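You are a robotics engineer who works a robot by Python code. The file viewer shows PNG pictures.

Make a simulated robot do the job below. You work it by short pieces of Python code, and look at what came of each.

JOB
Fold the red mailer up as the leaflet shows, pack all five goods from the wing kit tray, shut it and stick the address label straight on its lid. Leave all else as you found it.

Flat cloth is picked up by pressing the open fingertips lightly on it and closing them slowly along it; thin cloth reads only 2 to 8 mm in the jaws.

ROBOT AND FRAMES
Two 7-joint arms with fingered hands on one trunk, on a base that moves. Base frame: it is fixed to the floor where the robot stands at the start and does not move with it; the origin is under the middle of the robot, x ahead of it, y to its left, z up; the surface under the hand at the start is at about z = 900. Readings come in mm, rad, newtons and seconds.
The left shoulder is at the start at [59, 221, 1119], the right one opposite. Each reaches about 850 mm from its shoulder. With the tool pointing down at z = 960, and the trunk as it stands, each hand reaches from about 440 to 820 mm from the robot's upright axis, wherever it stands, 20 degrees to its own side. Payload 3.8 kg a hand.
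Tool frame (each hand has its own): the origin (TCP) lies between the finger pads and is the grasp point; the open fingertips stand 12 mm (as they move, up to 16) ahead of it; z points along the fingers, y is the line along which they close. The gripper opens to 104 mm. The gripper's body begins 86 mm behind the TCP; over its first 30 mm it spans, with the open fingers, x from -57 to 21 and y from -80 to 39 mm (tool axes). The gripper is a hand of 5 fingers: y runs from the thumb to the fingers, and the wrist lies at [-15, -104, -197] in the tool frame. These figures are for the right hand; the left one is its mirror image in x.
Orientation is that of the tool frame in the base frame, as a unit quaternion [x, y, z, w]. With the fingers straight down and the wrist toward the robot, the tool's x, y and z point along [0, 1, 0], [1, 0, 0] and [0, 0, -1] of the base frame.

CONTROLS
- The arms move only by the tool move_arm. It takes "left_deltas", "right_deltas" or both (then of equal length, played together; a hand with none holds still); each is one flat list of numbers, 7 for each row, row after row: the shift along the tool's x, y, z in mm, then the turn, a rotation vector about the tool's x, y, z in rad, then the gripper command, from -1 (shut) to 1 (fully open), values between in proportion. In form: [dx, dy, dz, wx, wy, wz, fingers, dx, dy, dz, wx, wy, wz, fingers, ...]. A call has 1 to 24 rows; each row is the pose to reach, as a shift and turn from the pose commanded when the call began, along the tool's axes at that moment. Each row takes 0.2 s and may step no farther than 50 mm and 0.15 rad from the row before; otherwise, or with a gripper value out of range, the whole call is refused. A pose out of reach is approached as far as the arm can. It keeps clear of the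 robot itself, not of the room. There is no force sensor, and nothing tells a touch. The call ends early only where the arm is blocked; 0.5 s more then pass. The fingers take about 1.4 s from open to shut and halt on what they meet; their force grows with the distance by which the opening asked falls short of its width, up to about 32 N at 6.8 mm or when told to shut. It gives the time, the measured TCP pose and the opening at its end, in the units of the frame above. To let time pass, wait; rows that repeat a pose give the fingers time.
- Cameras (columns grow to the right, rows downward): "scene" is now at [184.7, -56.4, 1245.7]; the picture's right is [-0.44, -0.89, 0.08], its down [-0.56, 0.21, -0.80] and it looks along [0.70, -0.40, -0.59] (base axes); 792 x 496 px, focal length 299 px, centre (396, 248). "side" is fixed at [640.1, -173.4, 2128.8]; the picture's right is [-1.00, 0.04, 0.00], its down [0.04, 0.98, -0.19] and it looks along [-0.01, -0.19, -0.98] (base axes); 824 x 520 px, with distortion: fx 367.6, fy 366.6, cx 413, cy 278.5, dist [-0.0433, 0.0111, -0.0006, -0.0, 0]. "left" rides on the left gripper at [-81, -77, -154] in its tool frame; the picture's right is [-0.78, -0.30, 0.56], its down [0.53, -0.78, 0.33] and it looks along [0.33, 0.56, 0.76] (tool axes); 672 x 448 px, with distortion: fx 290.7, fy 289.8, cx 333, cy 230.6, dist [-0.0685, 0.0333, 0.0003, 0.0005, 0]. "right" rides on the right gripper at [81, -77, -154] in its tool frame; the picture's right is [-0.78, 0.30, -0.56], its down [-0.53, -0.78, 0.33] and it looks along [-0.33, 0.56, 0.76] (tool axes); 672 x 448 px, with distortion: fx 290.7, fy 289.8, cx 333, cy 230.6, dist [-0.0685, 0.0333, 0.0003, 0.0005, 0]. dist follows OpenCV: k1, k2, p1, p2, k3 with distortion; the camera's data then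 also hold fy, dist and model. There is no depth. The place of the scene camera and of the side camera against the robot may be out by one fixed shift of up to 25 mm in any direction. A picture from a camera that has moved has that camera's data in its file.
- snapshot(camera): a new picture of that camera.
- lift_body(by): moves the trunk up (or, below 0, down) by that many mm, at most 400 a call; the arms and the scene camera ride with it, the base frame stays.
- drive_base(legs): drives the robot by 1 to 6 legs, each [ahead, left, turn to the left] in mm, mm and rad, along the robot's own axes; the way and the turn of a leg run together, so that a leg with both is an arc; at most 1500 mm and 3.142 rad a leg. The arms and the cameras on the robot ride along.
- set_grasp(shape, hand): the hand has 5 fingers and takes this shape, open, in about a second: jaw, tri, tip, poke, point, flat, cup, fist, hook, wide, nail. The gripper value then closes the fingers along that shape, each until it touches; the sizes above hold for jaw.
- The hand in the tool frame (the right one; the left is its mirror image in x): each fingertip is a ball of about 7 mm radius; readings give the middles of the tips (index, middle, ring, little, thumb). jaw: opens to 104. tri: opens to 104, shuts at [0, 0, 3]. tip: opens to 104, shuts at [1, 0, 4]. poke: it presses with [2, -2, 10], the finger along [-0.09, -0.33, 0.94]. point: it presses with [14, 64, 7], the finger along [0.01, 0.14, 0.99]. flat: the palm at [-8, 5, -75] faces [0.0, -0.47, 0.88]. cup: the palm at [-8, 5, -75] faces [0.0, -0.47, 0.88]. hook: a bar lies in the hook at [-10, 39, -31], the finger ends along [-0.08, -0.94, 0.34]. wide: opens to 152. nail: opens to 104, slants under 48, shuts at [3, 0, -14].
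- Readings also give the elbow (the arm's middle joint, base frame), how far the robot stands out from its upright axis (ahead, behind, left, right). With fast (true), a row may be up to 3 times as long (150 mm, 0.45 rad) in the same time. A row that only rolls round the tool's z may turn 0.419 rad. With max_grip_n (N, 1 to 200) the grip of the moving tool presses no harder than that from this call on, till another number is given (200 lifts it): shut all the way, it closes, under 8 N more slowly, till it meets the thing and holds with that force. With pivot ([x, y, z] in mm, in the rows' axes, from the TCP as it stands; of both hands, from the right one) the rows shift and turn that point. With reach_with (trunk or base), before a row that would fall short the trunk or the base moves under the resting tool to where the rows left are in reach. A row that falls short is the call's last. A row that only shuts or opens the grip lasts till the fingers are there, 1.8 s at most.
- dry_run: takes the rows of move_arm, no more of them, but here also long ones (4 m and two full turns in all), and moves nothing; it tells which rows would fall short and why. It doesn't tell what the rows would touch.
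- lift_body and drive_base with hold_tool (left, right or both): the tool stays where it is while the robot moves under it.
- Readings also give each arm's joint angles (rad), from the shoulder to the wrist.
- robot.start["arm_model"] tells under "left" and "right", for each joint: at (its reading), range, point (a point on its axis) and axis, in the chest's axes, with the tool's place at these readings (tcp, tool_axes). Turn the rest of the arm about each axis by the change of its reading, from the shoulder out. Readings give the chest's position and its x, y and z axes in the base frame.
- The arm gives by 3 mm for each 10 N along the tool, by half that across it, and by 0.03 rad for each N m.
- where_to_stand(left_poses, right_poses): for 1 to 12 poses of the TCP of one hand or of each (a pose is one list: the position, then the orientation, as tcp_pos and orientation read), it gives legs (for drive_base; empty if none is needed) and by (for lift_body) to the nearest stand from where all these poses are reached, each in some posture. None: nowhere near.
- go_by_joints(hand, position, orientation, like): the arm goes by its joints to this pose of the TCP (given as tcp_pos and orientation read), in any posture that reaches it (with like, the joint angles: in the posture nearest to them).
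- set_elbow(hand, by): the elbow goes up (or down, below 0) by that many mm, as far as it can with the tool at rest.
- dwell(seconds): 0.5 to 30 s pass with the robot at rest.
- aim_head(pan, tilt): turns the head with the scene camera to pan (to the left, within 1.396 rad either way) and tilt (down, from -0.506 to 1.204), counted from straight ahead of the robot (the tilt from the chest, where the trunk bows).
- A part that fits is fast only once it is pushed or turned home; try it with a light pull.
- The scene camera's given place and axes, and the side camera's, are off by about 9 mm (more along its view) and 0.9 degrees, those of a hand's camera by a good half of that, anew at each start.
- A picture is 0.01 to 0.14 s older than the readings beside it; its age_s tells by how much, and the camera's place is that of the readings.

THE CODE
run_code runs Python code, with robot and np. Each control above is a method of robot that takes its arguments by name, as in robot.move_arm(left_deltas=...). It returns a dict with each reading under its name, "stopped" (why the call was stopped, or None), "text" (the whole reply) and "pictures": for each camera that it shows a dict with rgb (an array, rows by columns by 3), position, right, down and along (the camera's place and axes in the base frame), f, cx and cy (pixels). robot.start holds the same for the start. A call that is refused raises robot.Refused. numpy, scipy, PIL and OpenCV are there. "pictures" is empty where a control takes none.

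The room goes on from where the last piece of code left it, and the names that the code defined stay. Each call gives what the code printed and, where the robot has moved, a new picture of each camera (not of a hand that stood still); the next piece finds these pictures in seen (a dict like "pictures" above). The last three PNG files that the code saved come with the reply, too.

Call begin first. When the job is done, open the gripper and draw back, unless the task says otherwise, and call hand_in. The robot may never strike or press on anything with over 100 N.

Request:
begin()

```text
The code runs in /workdir/runs/start0.
time_s: 0.0
left_tcp_pos: [491.8, -70.8, 1111.9]
left_orientation: [0.707, 0.707, 0.0, 0.0]
left_width: 103.7
left_shape: jaw
left_fingertips: [[-6.5, 57.4, 2.7], [11.0, 59.3, 3.3], [28.3, 59.6, -0.1], [43.2, 56.9, -19.0], [0.3, -58.6, 1.4]]
left_joint angles: [1.726, 0.077, -0.995, 1.63, 0.86, -2.011, 1.185]
left_elbow: [353.2, 219.0, 1130.7]
right_tcp_pos: [416.2, -445.1, 1165.9]
right_orientation: [0.708, 0.707, 0.0, 0.0]
right_width: 103.4
right_shape: jaw
right_fingertips: [[5.9, 57.9, 3.0], [-11.6, 58.8, 4.3], [-27.7, 59.1, 0.0], [-42.8, 57.1, -18.8], [0.3, -59.2, 1.6]]
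right_joint angles: [0.911, 1.428, 0.126, 1.838, 1.487, -1.819, 0.255]
right_elbow: [108.6, -511.2, 1108.3]
trunk travel left (down, up): [-200.0, 256.0]
robot x, y, heading: [-1.3, -1.1, 0.004]
stands out: [568.0, 316.0, 295.0, 574.0]
chest position: [20.7, -0.3, 1125.5]
chest axes: [[0.9851, 0.0, -0.1722], [0.0, 1.0, 0.0001], [0.1722, -0.0001, 0.9851]]
head pan, tilt: [-0.468, 0.48]
at 0 s; pictures: scene, right, left, side
```

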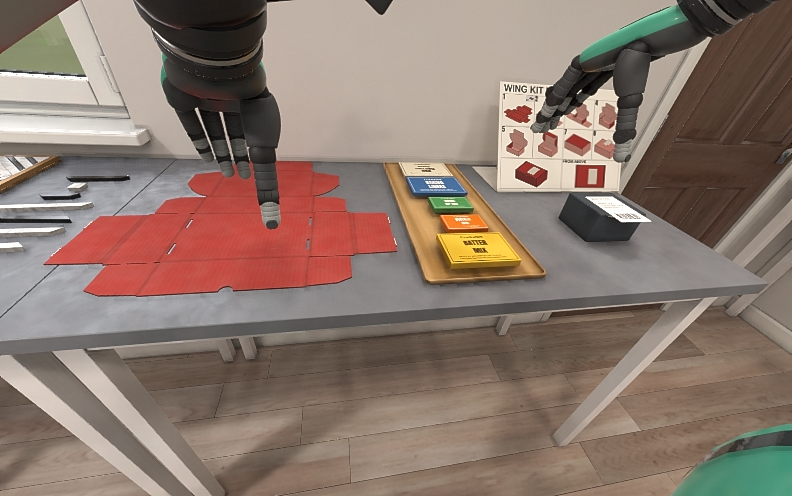

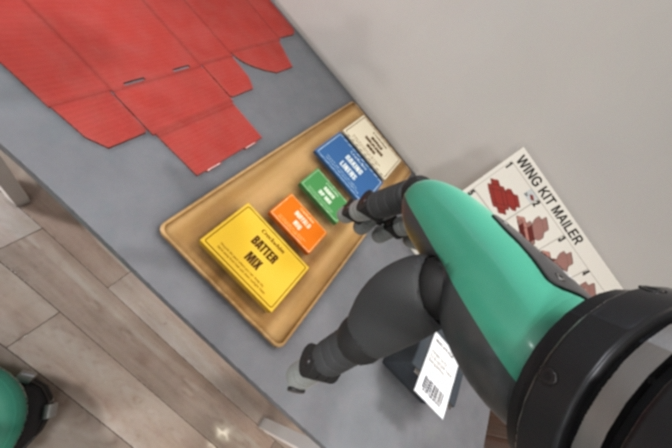

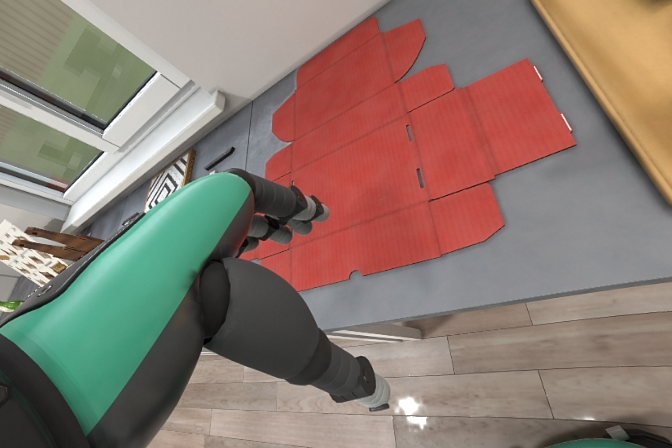

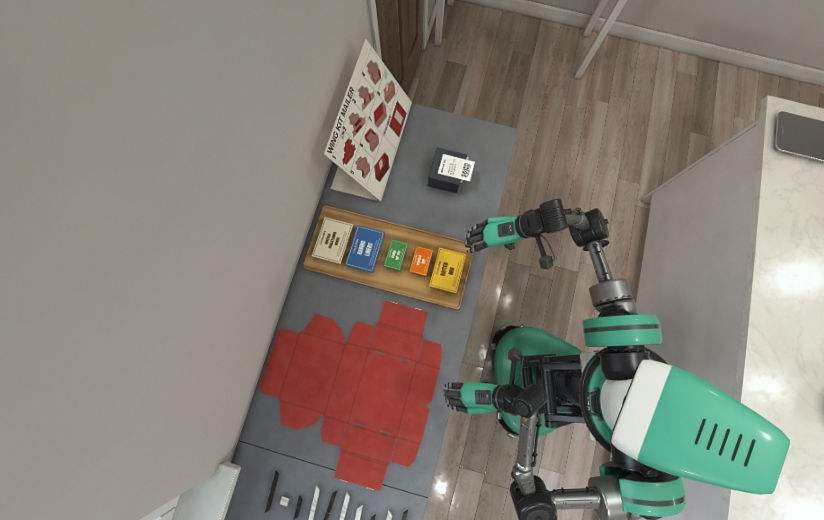

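```python
import numpy as np, cv2, time
from PIL import Image
s=robot.start
print(s.keys())
for k,v in s['pictures'].items():
    print(k,{a:(b if a!='rgb' else b.shape) for a,b in v.items()})
print(s['arm_model'])
def crop(p,x0,y0,x1,y1,k,name):
    im=p['rgb'][y0:y1,x0:x1]
    im=cv2.resize(im,None,fx=k,fy=k,interpolation=cv2.INTER_CUBIC)
    Image.fromarray(im).save(name)
crop(s['pictures']['scene'],480,70,660,250,5,'a.png')
crop(s['pictures']['side'],230,200,500,520,3,'b.png')
```

```text
dict_keys(['stopped', 'text', 'time_s', 'left_tcp_pos', 'left_orientation', 'left_width', 'left_shape', 'left_fingertips', 'left_joint angles', 'left_elbow', 'right_tcp_pos', 'right_orientation', 'right_width', 'right_shape', 'right_fingertips', 'right_joint angles', 'right_elbow', 'trunk travel left (down, up)', 'robot x, y, heading', 'stands out', 'chest position', 'chest axes', 'head pan, tilt', 'pictures', 'arm_model'])
scene {'position': array([ 184.7,  -56.4, 1245.7]), 'right': array([-0.4441, -0.8926,  0.0775]), 'down': array([-0.5583,  0.2081, -0.8031]), 'along': array([ 0.7007, -0.3999, -0.5908]), 'f': 298.8, 'cx': 396.0, 'cy': 248.0, 'age_s': 0.035, 'rgb': (496, 792, 3)}
right {'position': array([ 339.4, -363.8, 1320.9]), 'right': array([ 0.2959, -0.7768,  0.5559]), 'down': array([-0.7772, -0.5341, -0.3326]), 'along': array([ 0.5553, -0.3337, -0.7618]), 'f': 290.7, 'cx': 333.0, 'cy': 230.6, 'fy': 289.8, 'dist': array([-0.0685,  0.0333,  0.0003,  0.0005,  0.    ]), 'model': 'radial', 'age_s': 0.047, 'rgb': (448, 672, 3)}
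left {'position': array([ 414.3, -152. , 1264.8]), 'right': array([-0.2952, -0.7763, -0.557 ]), 'down': array([-0.7774,  0.5341, -0.3323]), 'along': array([ 0.5553,  0.3349, -0.7612]), 'f': 290.7, 'cx': 333.0, 'cy': 230.6, 'fy': 289.8, 'dist': array([-0.0685,  0.0333,  0.0003,  0.0005,  0.    ]), 'model': 'radial', 'age_s': 0.036, 'rgb': (448, 672, 3)}
side {'position': array([ 640.1, -173.4, 2128.8]), 'right': array([-0.9991,  0.0417,  0.    ]), 'down': array([ 0.0409,  0.9812, -0.1884]), 'along': array([-0.0078, -0.1882, -0.9821]), 'f': 367.6, 'cx': 413.0, 'cy': 278.5, 'fy': 366.6, 'dist': array([-0.0433,  0.0111, -0.0006, -0.    ,  0.    ]), 'model': 'radial', 'age_s': 0.04, 'rgb': (520, 824, 3)}
{'left': {'at': [1.72526, 0.07767, -0.99414, 1.62961, 0.86027, -2.0101, 1.1856], 'range': [[-1.15192, 2.96706], [-0.40143, 2.56563], [-2.56563, 2.56563], [0.03491, 2.51327], [-2.86234, 2.86234], [-2.00713, 2.00713], [-3.00197, 3.00197]], 'point': [[39.7, 152.2, 0.2], [39.7, 221.3, 0.2], [126.0, 228.0, 13.6], [326.8, 219.2, 61.3], [347.6, 132.0, 123.3], [330.3, -55.1, 243.5], [370.5, -55.1, 205.9]], 'axis': [[0.0, -1.0, 0.0001], [-0.1541, 0.0001, 0.9881], [-0.9851, -0.0775, -0.1536], [0.1709, -0.5437, -0.8217], [0.0778, 0.8388, -0.5389], [-0.6331, -0.376, -0.6766], [-0.7301, -0.0003, 0.6833]], 'slides': [False, False, False, False, False, False, False], 'tcp': [467.1, -70.0, 67.2], 'tool_axes': [[-0.0004, 1.0, 0.0], [0.9851, 0.0004, 0.1719], [0.1719, 0.0, -0.9851]]}, 'right': {'at': [0.91124, 1.42681, 0.12619, 1.83801, 1.48754, -1.81933, 0.25482], 'range': [[-1.15192, 2.96706], [-0.40143, 2.56563], [-2.56563, 2.56563], [0.03491, 2.51327], [-2.86234, 2.86234], [-2.00713, 2.00713], [-3.00197, 3.00197]], 'point': [[39.7, -151.9, 0.2], [39.7, -220.9, 0.2], [49.6, -307.7, -7.4], [87.8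, -510.5, 0.1], [143.4, -513.3, 93.8], [246.3, -458.8, 284.1], [286.5, -458.8, 246.5]], 'axis': [[0.0, -1.0, 0.0001], [-0.6126, -0.0001, -0.7904], [0.1133, -0.9897, -0.0877], [-0.8532, -0.1422, 0.5019], [0.4612, 0.244, 0.8531], [0.172, -0.9678, 0.1838], [0.7303, 0.0001, -0.6832]], 'slides': [False, False, False, False, False, False, False], 'tcp': [383.1, -443.8, 107.8], 'tool_axes': [[0.0001, 1.0, 0.0003], [0.9851, -0.0002, 0.1721], [0.1721, 0.0002, -0.9851]]}}
at 0 s; pictures: a.png, b.png
```

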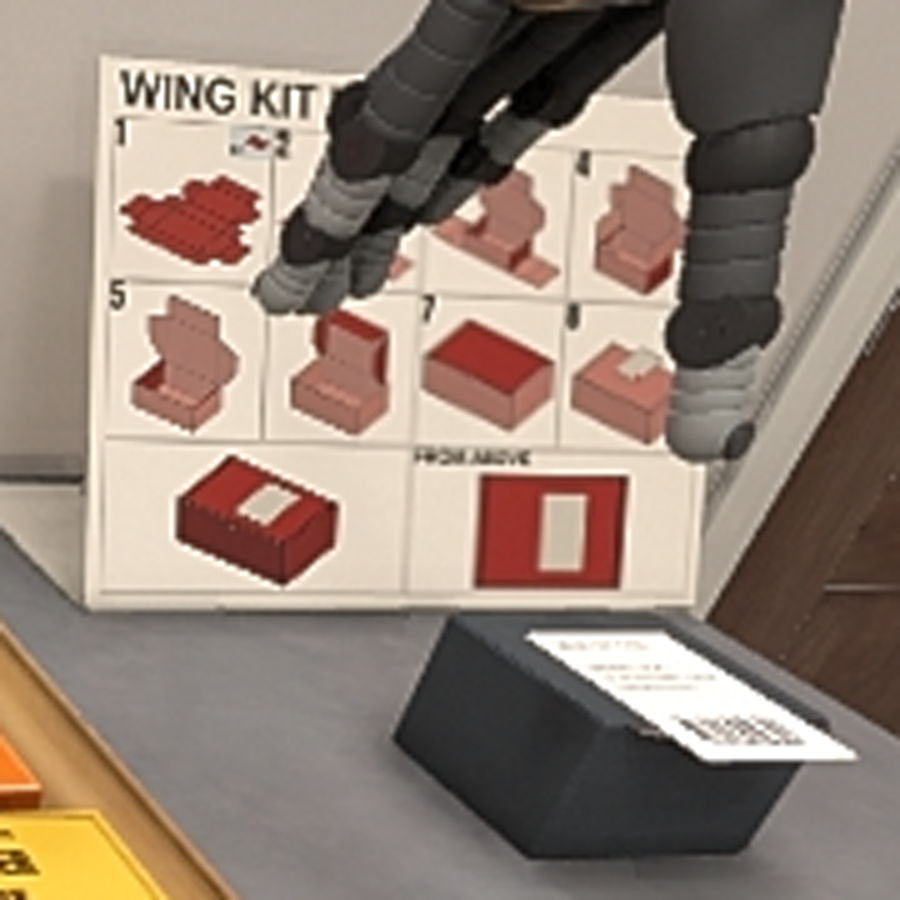

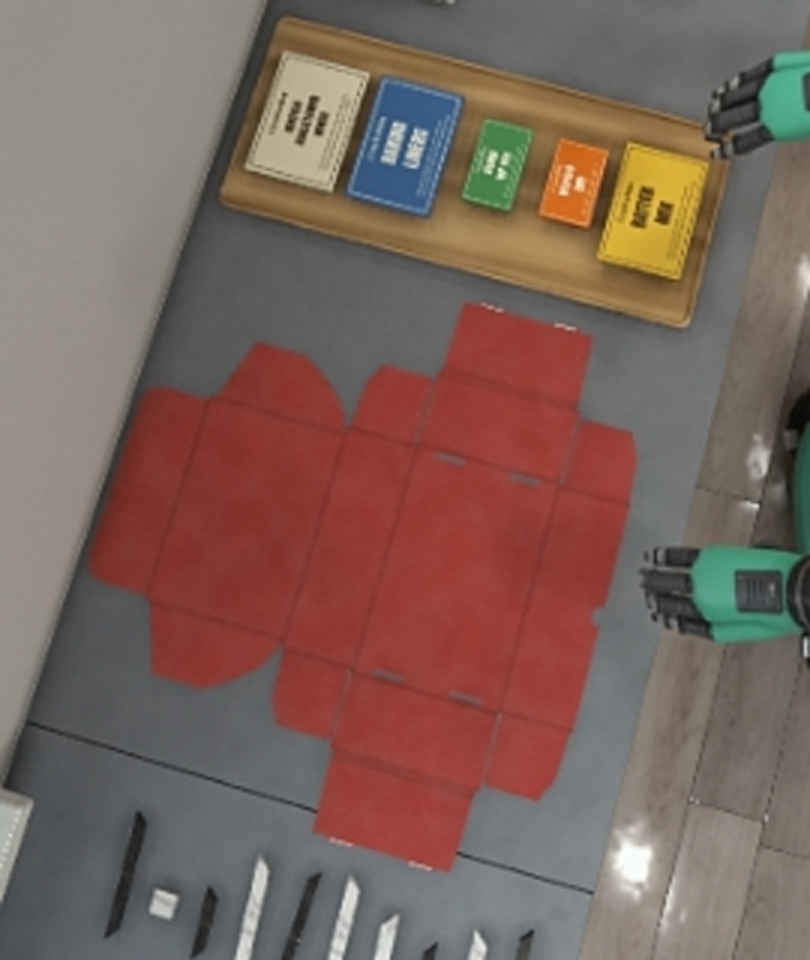

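```python
from scipy.spatial.transform import Rotation as Rot, Slerp
np.set_printoptions(precision=3,suppress=True,linewidth=160)
def K_of(p):
    return np.array([[p['f'],0,p['cx']],[0,p.get('fy',p['f']),p['cy']],[0,0,1.]]), np.array(p.get('dist',np.zeros(5)),float)
def ray(p,u,v):
    K,d=K_of(p)
    n=cv2.undistortPoints(np.array([[[u,v]]],float),K,d)[0,0]
    r=p['right']*n[0]+p['down']*n[1]+p['along']
    return np.array(p['position'],float), r/np.linalg.norm(r)
def bp(p,u,v,z=900):
    o,r=ray(p,u,v); return o+r*(z-o[2])/r[2]
def proj(p,X):
    X=np.atleast_2d(np.array(X,float))-p['position']
    C=np.stack([X@p['right'],X@p['down'],X@p['along']],1)
    K,d=K_of(p)
    return cv2.projectPoints(C,np.zeros(3),np.zeros(3),K,d)[0][:,0]
def tri(obs):
    A=np.zeros((3,3));b=np.zeros(3)
    rs=[ray(*o) for o in obs]
    for o,r in rs:
        M=np.eye(3)-np.outer(r,r);A+=M;b+=M@o
    X=np.linalg.solve(A,b)
    return X,[round(float(np.linalg.norm(np.cross(X-o,r))),1) for o,r in rs]
def ortho(p,x0,x1,y0,y1,z,k=1.0,Tm=None):
    # picture up = +x, right = -y
    xs=np.arange(x1,x0,-1/k); ys=np.arange(y1,y0,-1/k)
    X,Y=np.meshgrid(xs,ys,indexing='ij')
    P=np.stack([X.ravel(),Y.ravel(),np.full(X.size,z)],1)
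    if Tm is not None: P=Tm(P)
    uv=proj(p,P).reshape(len(xs),len(ys),2).astype(np.float32)
    im=cv2.remap(p['rgb'],uv[...,0],uv[...,1],cv2.INTER_CUBIC)
    return im
def grid(im,x0,x1,y0,y1,k,step=50):
    im=im.copy(); ov=im.copy()
    for x in range(int(np.ceil(x0/step))*step,int(x1)+1,step):
        r=int(round((x1-x)*k)); cv2.line(ov,(0,r),(im.shape[1],r),(0,255,255),1); cv2.putText(im,str(x),(2,r-2),0,0.4,(255,255,0),1);cv2.putText(ov,str(x),(2,r-2),0,0.4,(255,255,0),1)
    for y in range(int(np.ceil(y0/step))*step,int(y1)+1,step):
        c=int(round((y1-y)*k)); cv2.line(ov,(c,0),(c,im.shape[0]),(0,255,255),1); cv2.putText(im,str(y),(c+2,12),0,0.4,(255,255,0),1);cv2.putText(ov,str(y),(c+2,12),0,0.4,(255,255,0),1)
    return cv2.addWeighted(im,0.7,ov,0.3,0)
def save(im,n): Image.fromarray(im).save(n)
P0=s['pictures']
for c,n in (('side','a.png'),('left','b.png'),('scene','c.png')):
    save(grid(ortho(P0[c],400,1250,-950,450,900,0.9),400,1250,-950,450,0.9,100),n)
```

```text
at 0 s; pictures: a.png, b.png, c.png
```

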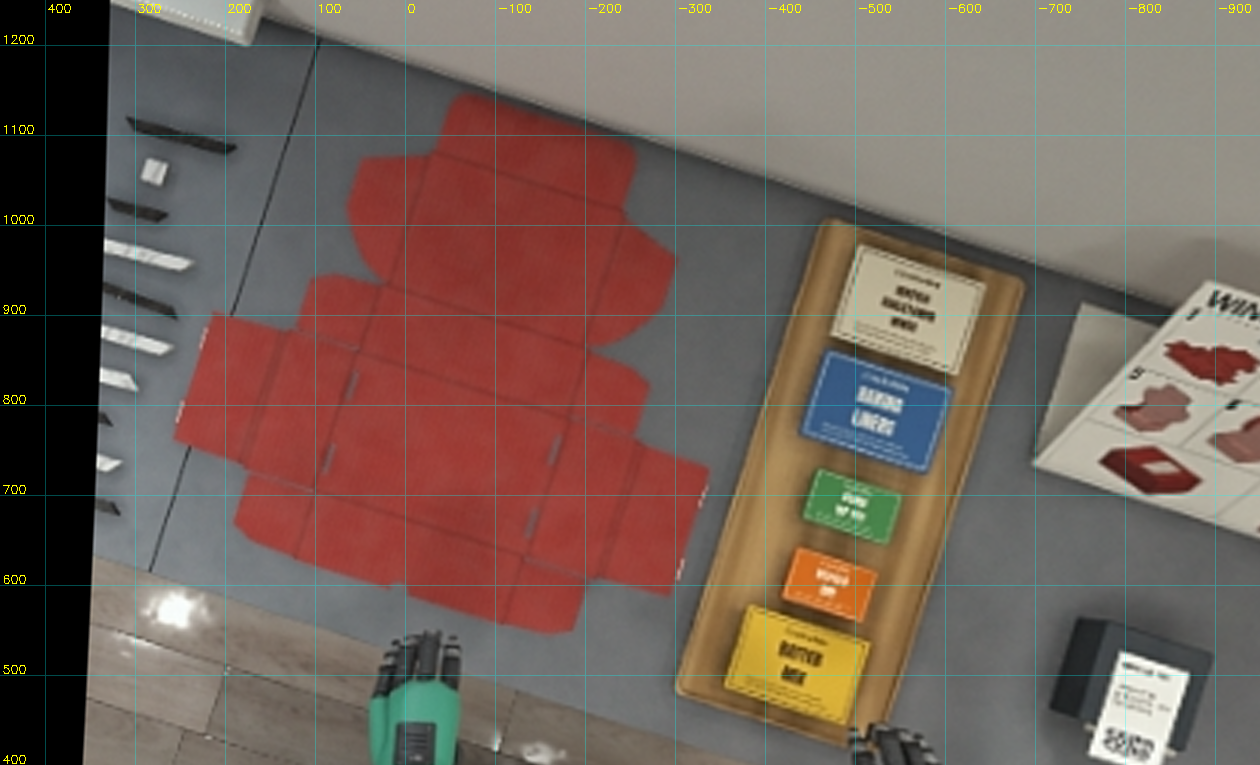

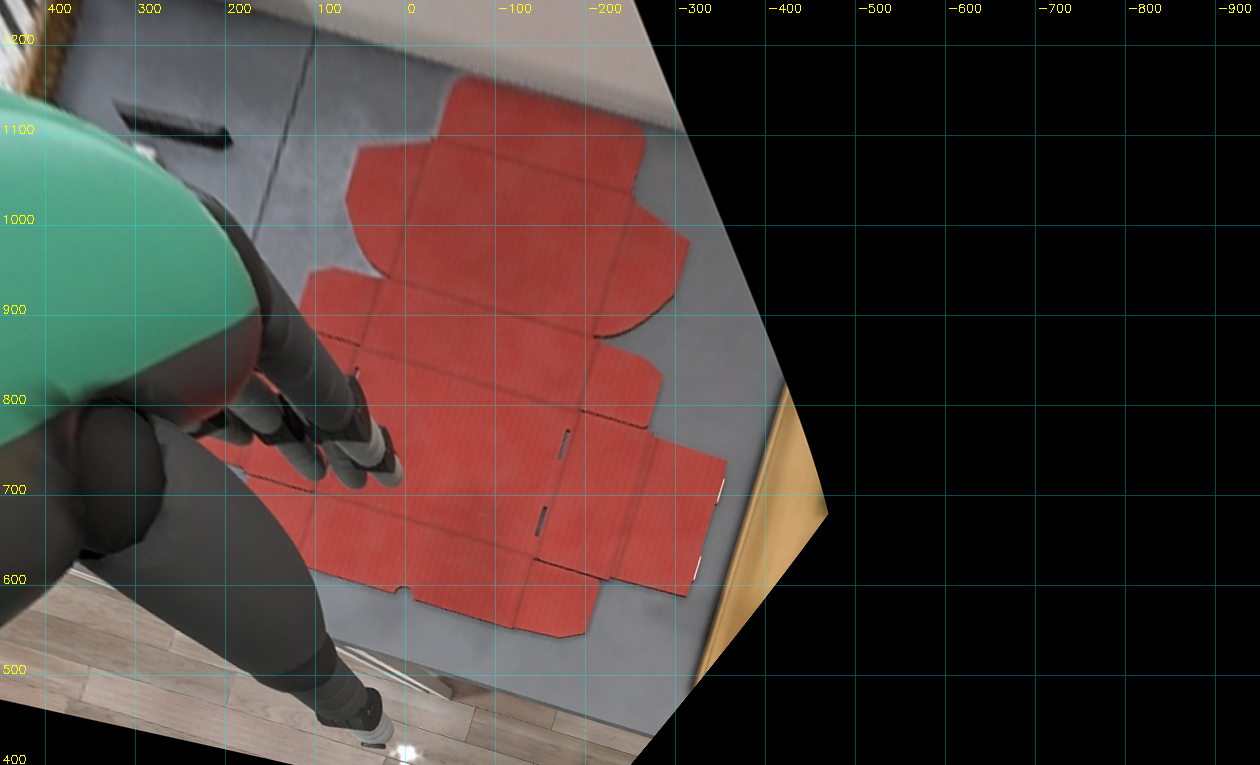

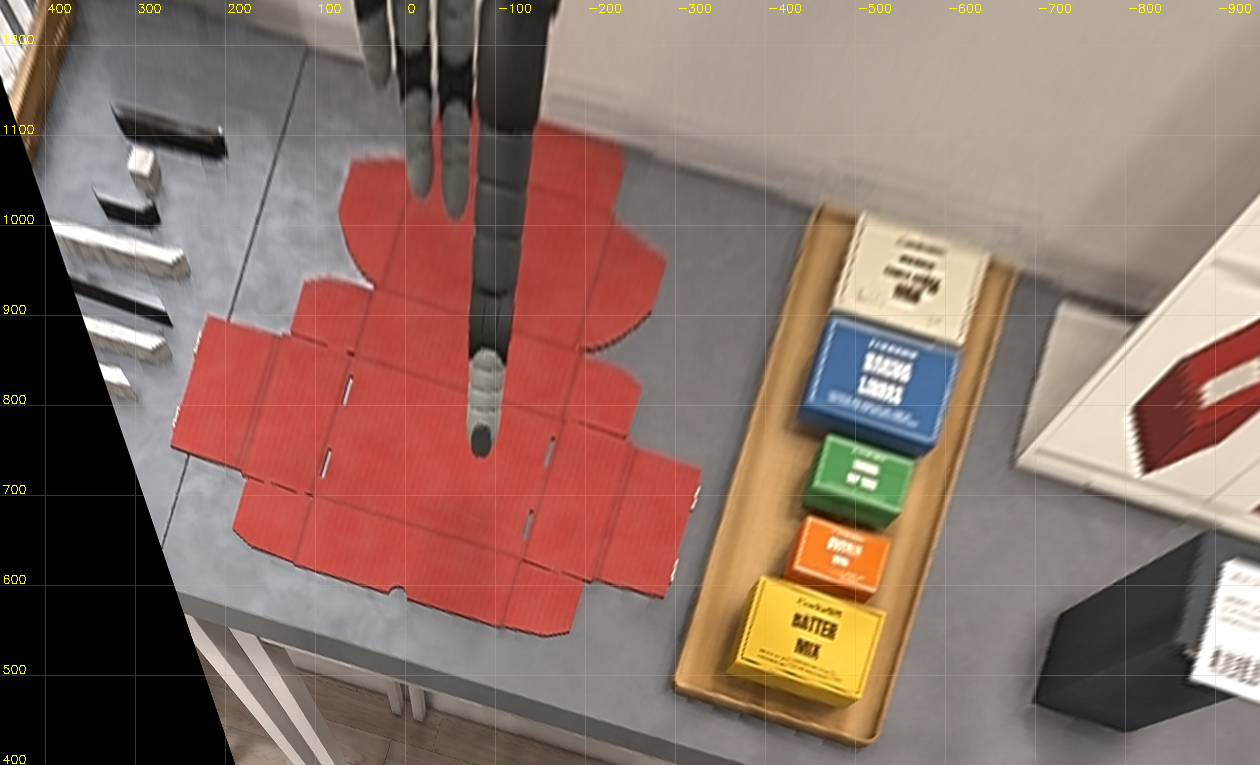

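```python
def Rq(q): return Rot.from_quat(np.array(q,float)/np.linalg.norm(q)).as_matrix()
S={'last':s}
cmd={h:(np.array(s[h+'_tcp_pos'],float),Rq(s[h+'_orientation'])) for h in('left','right')}
grip={'left':1.0,'right':1.0}
def meas(h,r=None):
    r=r or S['last']; return np.array(r[h+'_tcp_pos'],float),Rq(r[h+'_orientation'])
def sync(h=None,r=None):
    if r is not None: S['last']=r
    for k in ([h] if h else ['left','right']): cmd[k]=meas(k)
def Rz(a): return Rot.from_euler('z',a,degrees=True).as_matrix()
def Ry(a): return Rot.from_euler('y',a,degrees=True).as_matrix()
def Rx(a): return Rot.from_euler('x',a,degrees=True).as_matrix()
RD=np.array([[0,1,0],[1,0,0],[0,0,-1.]]).T
def rowof(base,p,R,g):
    p0,R0=base
    return list(R0.T@(p-p0))+list(Rot.from_matrix(R0.T@R).as_rotvec())+[float(g)]
def ang(Ra,Rb): return np.linalg.norm(Rot.from_matrix(Ra.T@Rb).as_rotvec())
def lerp(a,b,t):
    rv=Rot.from_matrix(a[1].T@b[1]).as_rotvec()
    return (a[0]+(b[0]-a[0])*t, a[1]@Rot.from_rotvec(rv*t).as_matrix(), a[2]+(b[2]-a[2])*t)
def dry(h,poses):
    rows=sum([rowof(cmd[h],np.array(p,float),R,grip[h]) for p,R in poses],[])
    r=robot.dry_run(**{h+'_deltas':[float(x) for x in rows]})
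    return r['text']
def camR(h):
    if h=='right': return np.array([81,-77,-154.]),np.array([[-0.78,0.30,-0.56],[-0.53,-0.78,0.33],[-0.33,0.56,0.76]]).T
    return np.array([-81,-77,-154.]),np.array([[-0.78,-0.30,0.56],[0.53,-0.78,0.33],[0.33,0.56,0.76]]).T
# leaflet corners
for nm,a,b in (('BL',(497,191),(378,200)),('BR',(619,191),(412,103)),('TL',(500,81),(325,153))):
    print(nm,tri([(P0['scene'],*a),(P0['side'],*b)]))
print(dry('right',[((416,-600,1166),RD)]))
```

```text
BL (array([ 746.617, -697.663,  893.101]), [5.0, 5.0])
BR (array([  614.218, -1078.628,   900.13 ]), [10.3, 10.3])
TL (array([ 877.801, -735.809, 1154.343]), [8.6, 8.6])
every row is in reach
right fingertips at the last pose, as now bent (base frame): [[474.0, -593.0, 1163.0], [475.0, -610.0, 1162.0], [475.0, -627.0, 1166.0], [473.0, -642.0, 1185.0], [357.0, -599.0, 1164.0]]
at 0 s; pictures: scene, side
```

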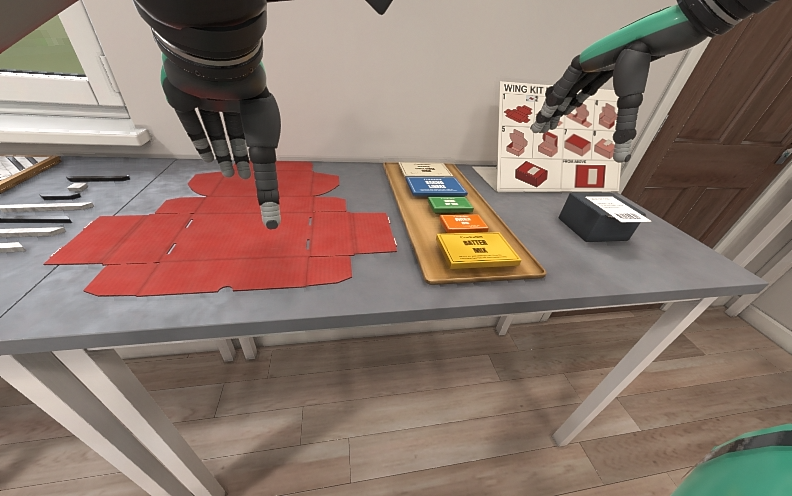

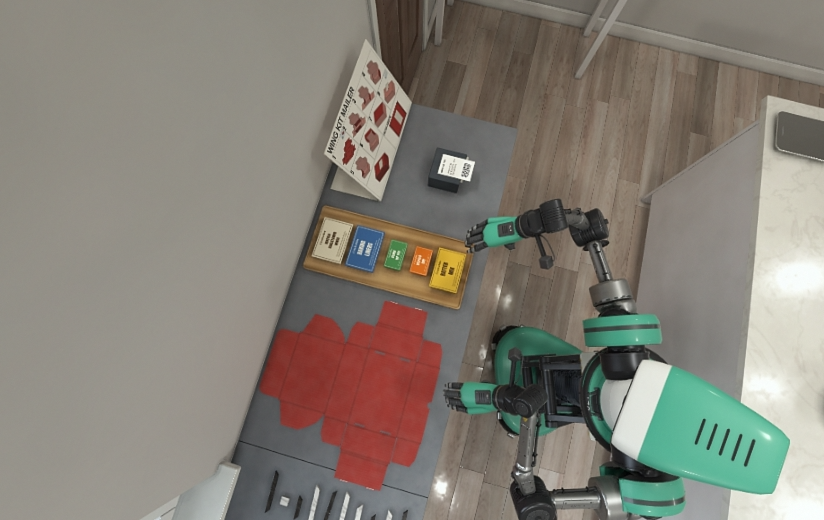

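```python
def fakecam(h,p,R):
    c,M=camR(h); W=R@M
    return dict(position=p+R@c,right=W[:,0],down=W[:,1],along=W[:,2],f=290.7,fy=289.8,cx=333,cy=230.6,dist=P0['right']['dist'])
LF=np.array([[747,-698,900],[614,-1079,900],[745,-1117,1154],[878,-736,1154.]])
for yaw in(-40,-55,-70):
  for pitch in (20,35):
    R=Rz(yaw)@Ry(-pitch)@RD
    p=np.array([480,-850,1130.])
    fc=fakecam('right',p,R)
    print(yaw,pitch,fc['position'],proj(fc,LF).round().tolist(),dry('right',[(p,R)])[:150])
```

```text
-40 20 [ 436.289 -707.584 1248.377] [[-10.0, 181.0], [304.0, 263.0], [378.0, 115.0], [47.0, -146.0]] every row is in reach
right fingertips at the last pose, as now bent (base frame): [[527.0, -880.0, 1147.0], [517.0, -894.0, 1147.0], [505.0, -906.0, 
-40 35 [ 416.082 -690.629 1211.984] [[-97.0, 229.0], [280.0, 306.0], [340.0, 157.0], [49.0, -52.0]] every row is in reach
right fingertips at the last pose, as now bent (base frame): [[522.0, -876.0, 1161.0], [512.0, -890.0, 1161.0], [500.0, -901.0, 
-55 20 [ 474.639 -701.124 1248.377] [[-182.0, 213.0], [275.0, 238.0], [332.0, 75.0], [-731.0, -805.0]] every row is in reach
right fingertips at the last pose, as now bent (base frame): [[517.0, -891.0, 1147.0], [504.0, -902.0, 1147.0], [489.0, -910.0, 
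-55 35 [ 459.509 -679.516 1211.984] [[-522.0, 284.0], [248.0, 283.0], [296.0, 123.0], [-458.0, -430.0]] every row is in reach
right fingertips at the last pose, as now bent (base frame): [[514.0, -886.0, 1161.0], [501.0, -897.0, 1161.0], [485.0, -904.0, 
-70 20 [ 513.353 -704.809 1248.377] [[-742.0, 336.0], [241.0, 219.0], [277.0, 32.0], [-66269.0, -47110.0]] every row is in reach
right fingertips at the last pose, as now bent (base frame): [[505.0, -899.0, 1147.0], [490.0, -906.0, 1147.0], [473.0, -910.0, 
-70 35 [ 504.331 -680.022 1211.984] [[-4650.0, 1040.0], [211.0, 265.0], [245.0, 86.0], [-36032.0, -25037.0]] every row is in reach
right fingertips at the last pose, as now bent (base frame): [[503.0, -893.0, 1161.0], [487.0, -900.0, 1161.0], [471.0, -904.0,
at 0 s; pictures: scene, side
```

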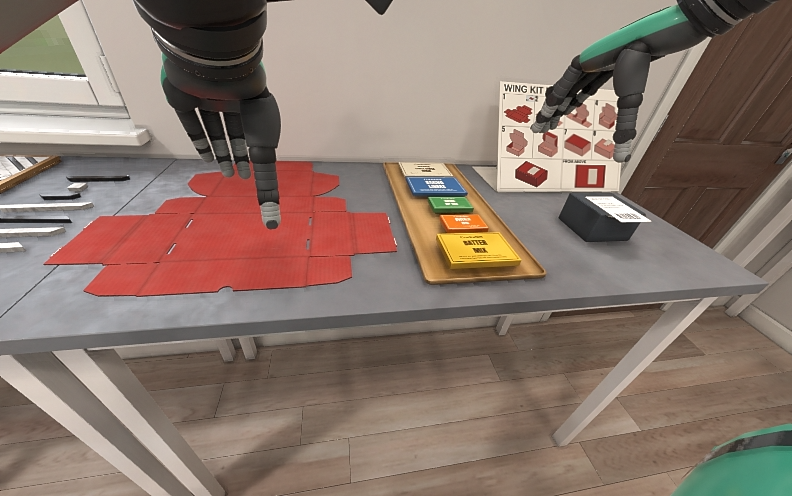

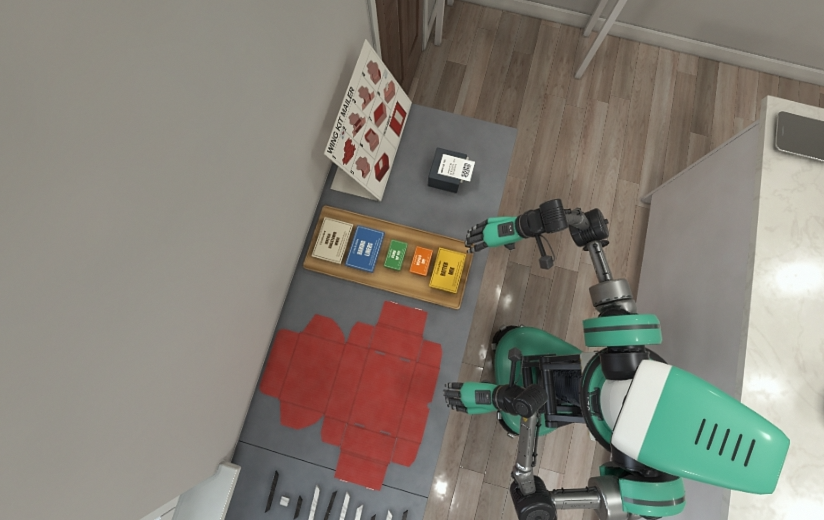

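```python
LOG=[]
def send(L=None,Rr=None,verbose=True,**kw):
    """L,Rr: lists of (p,R,g), one for each row"""
    n=max(len(L or []),len(Rr or []))
    seq={}
    for h,q in(('left',L),('right',Rr)):
        if q: seq[h]=list(q)+[q[-1]]*(n-len(q))
    nb=int(np.ceil(n/24)); r=None
    for i in range(0,n,24):
        a={h+'_deltas':[float(x) for e in q[i:i+24] for x in rowof(cmd[h],*e)] for h,q in seq.items()}
        r=robot.move_arm(**a,**kw); S['last']=r
        bad=r['stopped'] is not None
        for h,q in seq.items():
            e=q[min(i+24,n)-1]; cmd[h]=(np.array(e[0],float),e[1]); grip[h]=e[2]
        txt=r['text']
        if bad or 'short' in txt:
            print('STOP',r['stopped']); print(txt[:900])
            for h in seq: sync(h)
            S['bad']=True
            raise RuntimeError('stopped')
    if verbose:
        for h in seq:
            p,R=meas(h); print(h,'at',toT(p).round(1),'err',(RT.T@(p-cmd[h][0])).round(1),'rot',np.degrees(RT.T@Rot.from_matrix(R@cmd[h][1].T).as_rotvec()).round(1),'w',r[h+'_width'])
    return r
def interp(h,wps,step=30,rstep=0.12,start=None):
    cur=start or (cmd[h][0],cmd[h][1],grip[h]); out=[]
    for w in wps:
        w=(np.array(w[0],float),w[1] if w[1] is not None else cur[1],w[2] if len(w)>2 and w[2] is not None else cur[2])
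        n=max(1,int(np.ceil(max(np.linalg.norm(w[0]-cur[0])/step,ang(cur[1],w[1])/rstep)-1e-6)))
        out+=[lerp(cur,w,(i+1)/n) for i in range(n)]; cur=w
    return out
def mv(h,wps,step=30,rstep=0.12,**kw):
    q=interp(h,wps,step,rstep)
    return send(q,None,**kw) if h=='left' else send(None,q,**kw)
OT=np.zeros(3); RT=np.eye(3)
def toT(p): return (np.array(p,float)-OT)@RT
def frT(p): return np.array(p,float)@RT.T+OT
R=Rz(-20)@Ry(-20)@RD; p=np.array([520,-900,1140.])
print(proj(fakecam('right',p,R),LF),dry('right',[(p,R)]))
r=mv('right',[(p,R)])
print(r['text']); print(r['pictures'].keys())
```

```text
[[ 45.509 181.826]
 [314.017 322.462]
 [419.461 176.318]
 [168.149 -36.452]] right hand would fall short: row 1 (row 1: the arm is stretched; short by 137.0 mm and 0.157 rad; no clear posture reaches the last pose from here; it does with the base 0.0 mm ahead and -200.0 to the left; with reach_with the robot looks for a place from which the rows are in reach)
right fingertips at the last pose, as now bent (base frame): [[575.0, -912.0, 1157.0], [570.0, -928.0, 1157.0], [563.0, -944.0, 1160.0], [550.0, -955.0, 1177.0], [469.0, -880.0, 1118.0]]
STOP None
time_s: 3.2
left_tcp_pos: [491.6, -71.0, 1111.9]
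left_orientation: [0.707, 0.707, -0.001, 0.0]
left_width: 103.7
left_shape: jaw
left_fingertips: [[-6.5, 57.4, 2.7], [11.0, 59.3, 3.3], [28.3, 59.6, -0.1], [43.2, 56.9, -19.0], [0.3, -58.6, 1.4]]
left_joint angles: [1.726, 0.077, -0.995, 1.63, 0.86, -2.011, 1.185]
left_elbow: [353.2, 219.0, 1130.7]
right_tcp_pos: [489.7, -764.0, 1148.0]
right_orientation: [0.782, 0.61, 0.07, 0.104]
right_width: 103.6
right_shape: jaw
right_fingertips: [[5.9, 57.9, 3.0], [-11.6, 58.8, 4.3], [-27.7, 59.1, 0.0], [-42.8, 57.1, -18.8], [0.3, -59.2, 1.6]]
right_joint angles: [2.07, 1.07, -0.398, 0.309, 0.728, -1.358, -0.733]
right_elbow: [189.0, -472.2, 1192.4]
right hand out of reach, approached as far as the arm can: row 12 (row 12: the arm is stretched; short by 21.0 mm and 0.017 rad)
right joints allow a turn about the tool's z of: [1.571, 0.0]
trunk travel 
Traceback (most recent call last):
  File "code5", line 41, in <module>
    r=mv('right',[(p,R)])
  File "code5", line 35, in mv
    return send(q,None,**kw) if h=='left' else send(None,q,**kw)
                                               ~~~~^^^^^^^^^^^^^
  File "code5", line 21, in send
    raise RuntimeError('stopped')
RuntimeError: stopped
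at 3 s; pictures: scene, right, side
```

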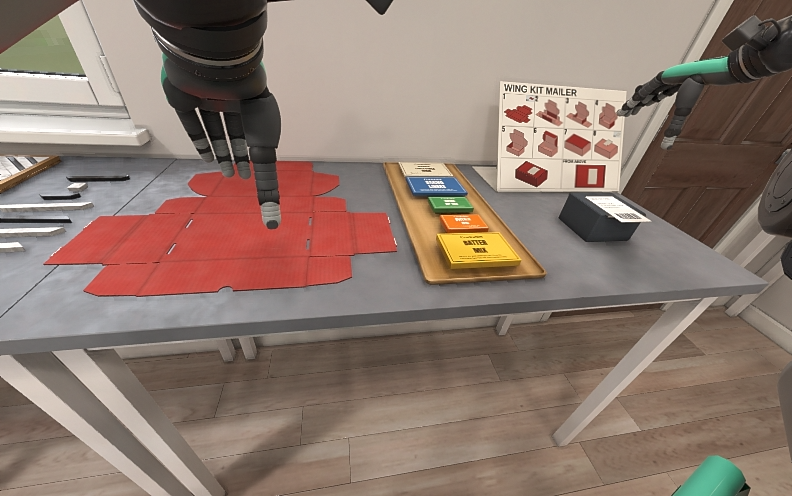

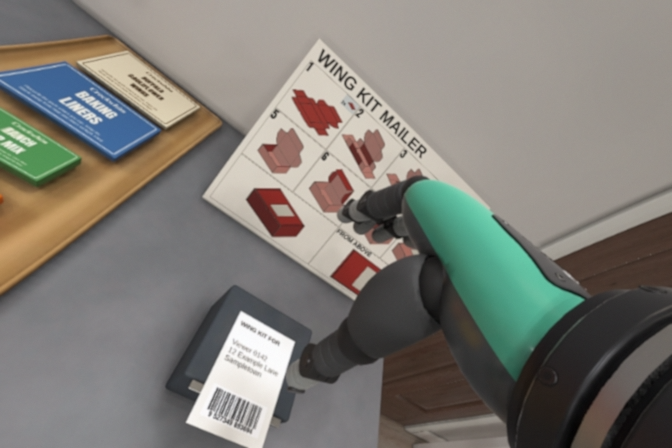

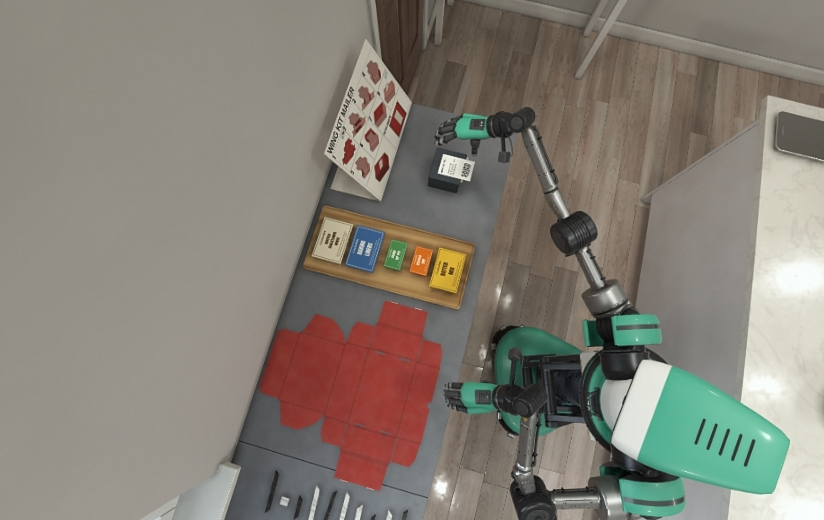

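```python
print(S['last']['text'][850:])
r=mv('right',[((470,-560,1170),Rz(-10)@Ry(-20)@RD)])
r=robot.drive_base(legs=[[0,0,-0.297],[80,-300,0]]); sync(r=r)
print(r['text'])
```

```text
about the tool's z of: [1.571, 0.0]
trunk travel left (down, up): [-200.0, 256.0]
robot x, y, heading: [-1.3, -1.1, 0.004]
stands out: [568.0, 316.0, 295.0, 827.0]
chest position: [20.8, -0.2, 1125.5]
chest axes: [[0.9851, 0.0, -0.1722], [0.0, 1.0, 0.0001], [0.1722, -0.0001, 0.9851]]
head pan, tilt: [-0.468, 0.48]
right at [ 468.7 -561.6 1170.7] err [-1.3 -1.6  0.7] rot [ 0.2  0.2 -0.2] w 103.6
time_s: 8.9
left_tcp_pos: [436.6, -524.3, 1112.0]
left_orientation: [0.804, 0.594, 0.0, -0.001]
left_width: 103.7
left_shape: jaw
left_fingertips: [[-6.5, 57.4, 2.7], [11.0, 59.3, 3.3], [28.3, 59.6, -0.1], [43.2, 56.9, -19.0], [0.3, -58.6, 1.4]]
left_joint angles: [1.721, 0.079, -0.997, 1.63, 0.859, -2.007, 1.187]
left_elbow: [386.7, -205.1, 1129.6]
right_tcp_pos: [269.4, -987.9, 1171.4]
right_orientation: [0.841, 0.513, 0.09, 0.144]
right_width: 103.6
right_shape: jaw
right_fingertips: [[5.9, 57.9, 3.0], [-11.6, 58.8, 4.3], [-27.7, 59.1, 0.0], [-42.8, 57.1, -18.8], [0.3, -59.2, 1.6]]
right_joint angles: [0.63, 1.208, 0.539, 1.698, 1.114, -1.587, 0.035]
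right_elbow: [-45.3, -827.4, 1053.5]
trunk travel left (down, up): [-201.0, 255.0]
robot x, y, heading: [-11.0, -309.6, -0.3]
stands out: [568.0, 350.0, 329.0, 624.0]
chest position: [6.2, -320.6, 1128.0]
chest axes: [[0.942, -0.2891, -0.1705], [0.2936, 0.9559, 0.0012], [0.1626, -0.0511, 0.9854]]
head pan, tilt: [-0.468, 0.48]
at 9 s; pictures: scene, right, left, side
```

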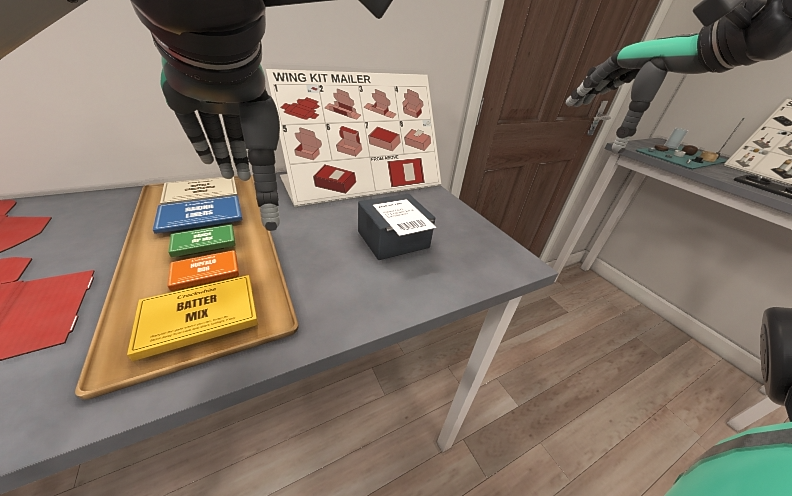

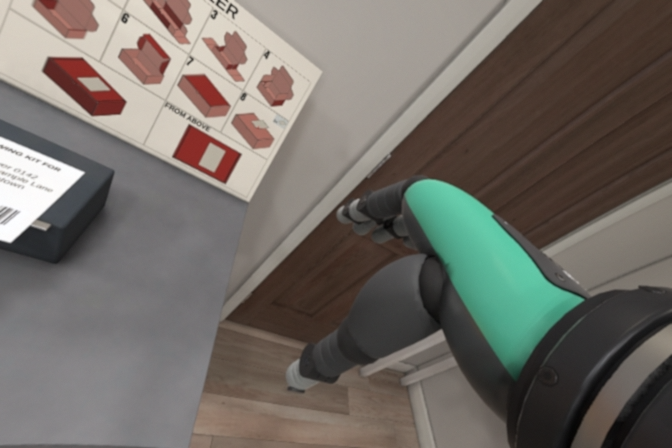

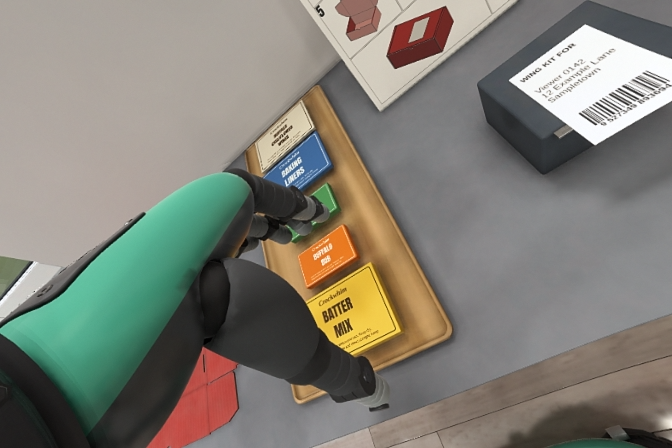

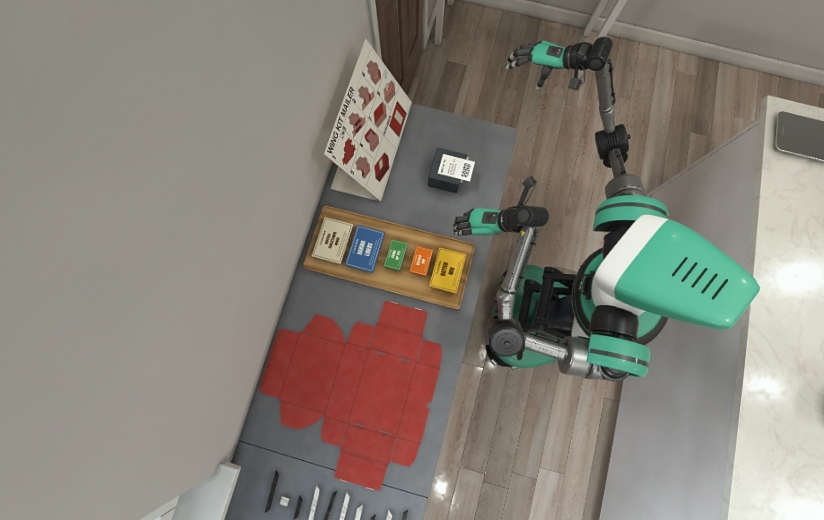

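```python
R=Rz(-25)@Ry(-20)@RD; p=np.array([560,-960,1130.])
print(proj(fakecam('right',p,R),LF)); t=dry('right',[(p,R)]); print(t)
if t.startswith('every'):
    r=mv('right',[(p,R)])
    pic=robot.snapshot(camera='right')['pictures']['right']
    def rect(pic,C,W=1200,H=870):
        a,b=np.meshgrid(np.linspace(-0.03,1.03,W),np.linspace(-0.03,1.03,H))
        P=C[3]+a.ravel()[:,None]*(C[2]-C[3])+b.ravel()[:,None]*(C[0]-C[3])
        uv=proj(pic,P).reshape(H,W,2).astype(np.float32)
        return cv2.remap(pic['rgb'],uv[...,0],uv[...,1],cv2.INTER_CUBIC)
    save(rect(pic,LF),'a.png')
```

```text
[[-130.637  185.534]
 [ 284.754  334.701]
 [ 398.65   161.381]
 [  -0.192 -171.598]]
every row is in reach
right fingertips at the last pose, as now bent (base frame): [[613.0, -977.0, 1148.0], [607.0, -993.0, 1148.0], [598.0, -1008.0, 1151.0], [584.0, -1018.0, 1168.0], [510.0, -936.0, 1109.0]]
right at [ 559.8 -957.1 1129.6] err [-0.2  2.9 -0.4] rot [-0.1  0.2  0.3] w 103.6
at 12 s; pictures: scene, right, side, a.png
```

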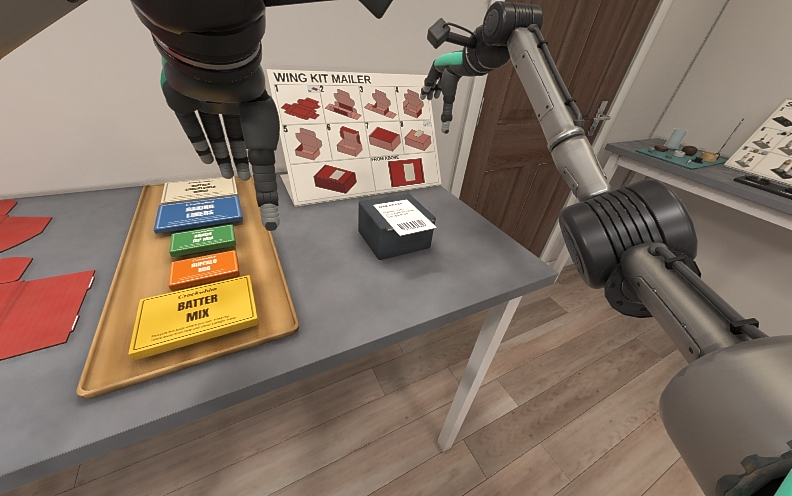

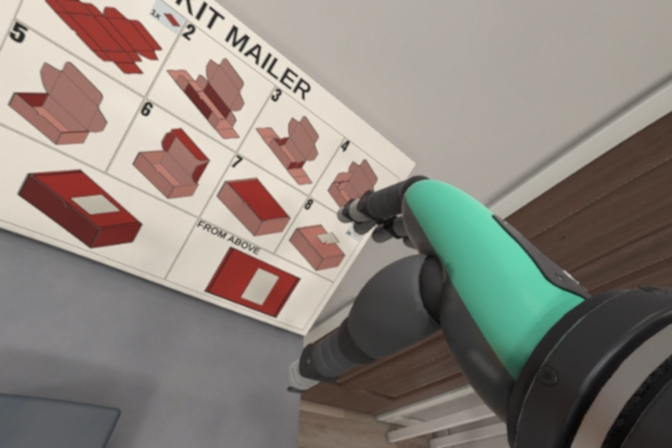

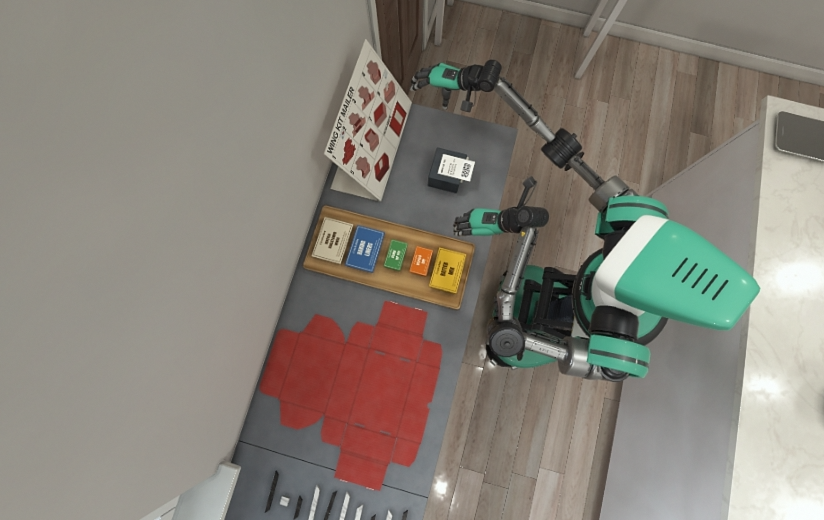

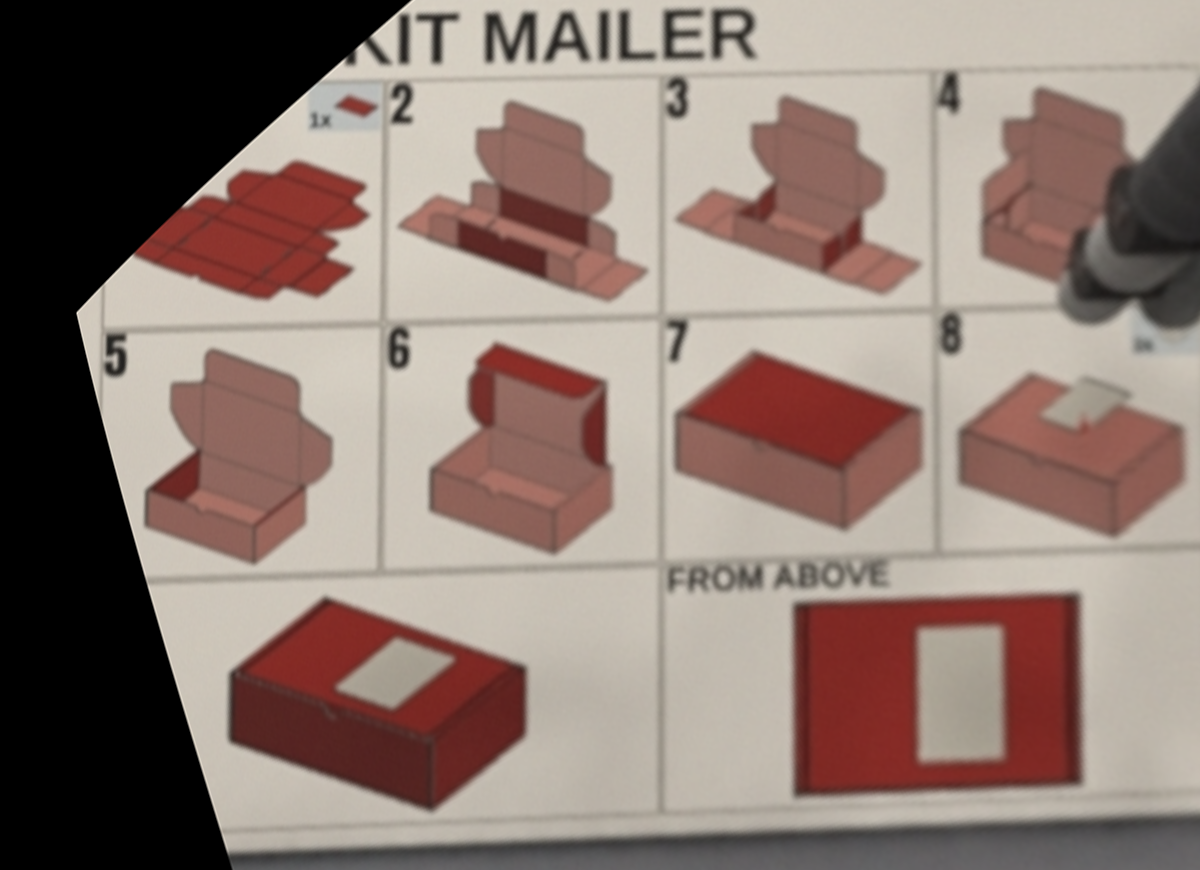

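```python
def chk(h,wps,step=45,rstep=0.14):
    q=interp(h,wps,step=1e9,rstep=1.0)
    rows=[float(x) for e in q[:24] for x in rowof(cmd[h],*e)]
    t=robot.dry_run(**{h+'_deltas':rows})['text']
    return t.startswith('every') or ('every row is in reach' in t), t
def smv(h,wps,**kw):
    ok,t=chk(h,wps)
    if not ok: print(t); raise RuntimeError('unreachable')
    return mv(h,wps,**kw)
CAL=[]
def snap(c):
    p=robot.snapshot(camera=c)['pictures'][c]; p=dict(p); p['cam']=c
    if c in('left','right'): p['tool']=meas(c)
    return p
Y0=-17
views=[((500,-800,1140),-10,15),((520,-700,1120),5,10),((600,-680,1130),-30,5),((470,-640,1110),-45,15),((600,-650,1090),15,25),((480,-600,1080),-15,0)]
for p,yw,pt in views:
    try:
        smv('right',[(p,Rz(yw)@Ry(-pt)@RD)],step=45) if False else None
    except RuntimeError as e: print(e)
# left first moves out of the way, to the left
smv('left',[((560,-330,1130),Rz(-30)@Ry(-15)@RD)],step=45)
for p,yw,pt in views:
    try:
        smv('right',[(p,Rz(yw)@Ry(-pt)@RD)],step=45); CAL.append(snap('right'))
    except RuntimeError as e: print(e)
save(np.vstack([np.hstack([c['rgb'] for c in CAL[:3]]),np.hstack([c['rgb'] for c in CAL[-3:]])])[::2,::2],'a.png')
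```

```text
left at [ 560.8 -331.3 1128.6] err [ 0.8 -1.3 -1.4] rot [ 0.   0.2 -0.1] w 103.7
right at [ 500.6 -798.5 1142.4] err [0.6 1.5 2.4] rot [ 0.1 -0.2  0. ] w 103.6
right at [ 520.5 -697.8 1119.5] err [ 0.5  2.2 -0.5] rot [-0.1  0.1  0.1] w 103.6
right at [ 598.9 -677.1 1132.3] err [-1.1  2.9  2.3] rot [ 0.2 -0.1 -0.2] w 103.6
right at [ 471.6 -639.9 1109.9] err [ 1.6  0.1 -0.1] rot [-0.1 -0.3 -0.1] w 103.6
right at [ 600.3 -649.8 1088.5] err [ 0.3  0.2 -1.5] rot [-0.2 -0.2 -0.1] w 103.6
right at [ 480.6 -600.2 1081.5] err [ 0.6 -0.2  1.5] rot [-0.1 -0.1 -0.1] w 103.6
at 24 s; pictures: scene, right, left, side, a.png
```

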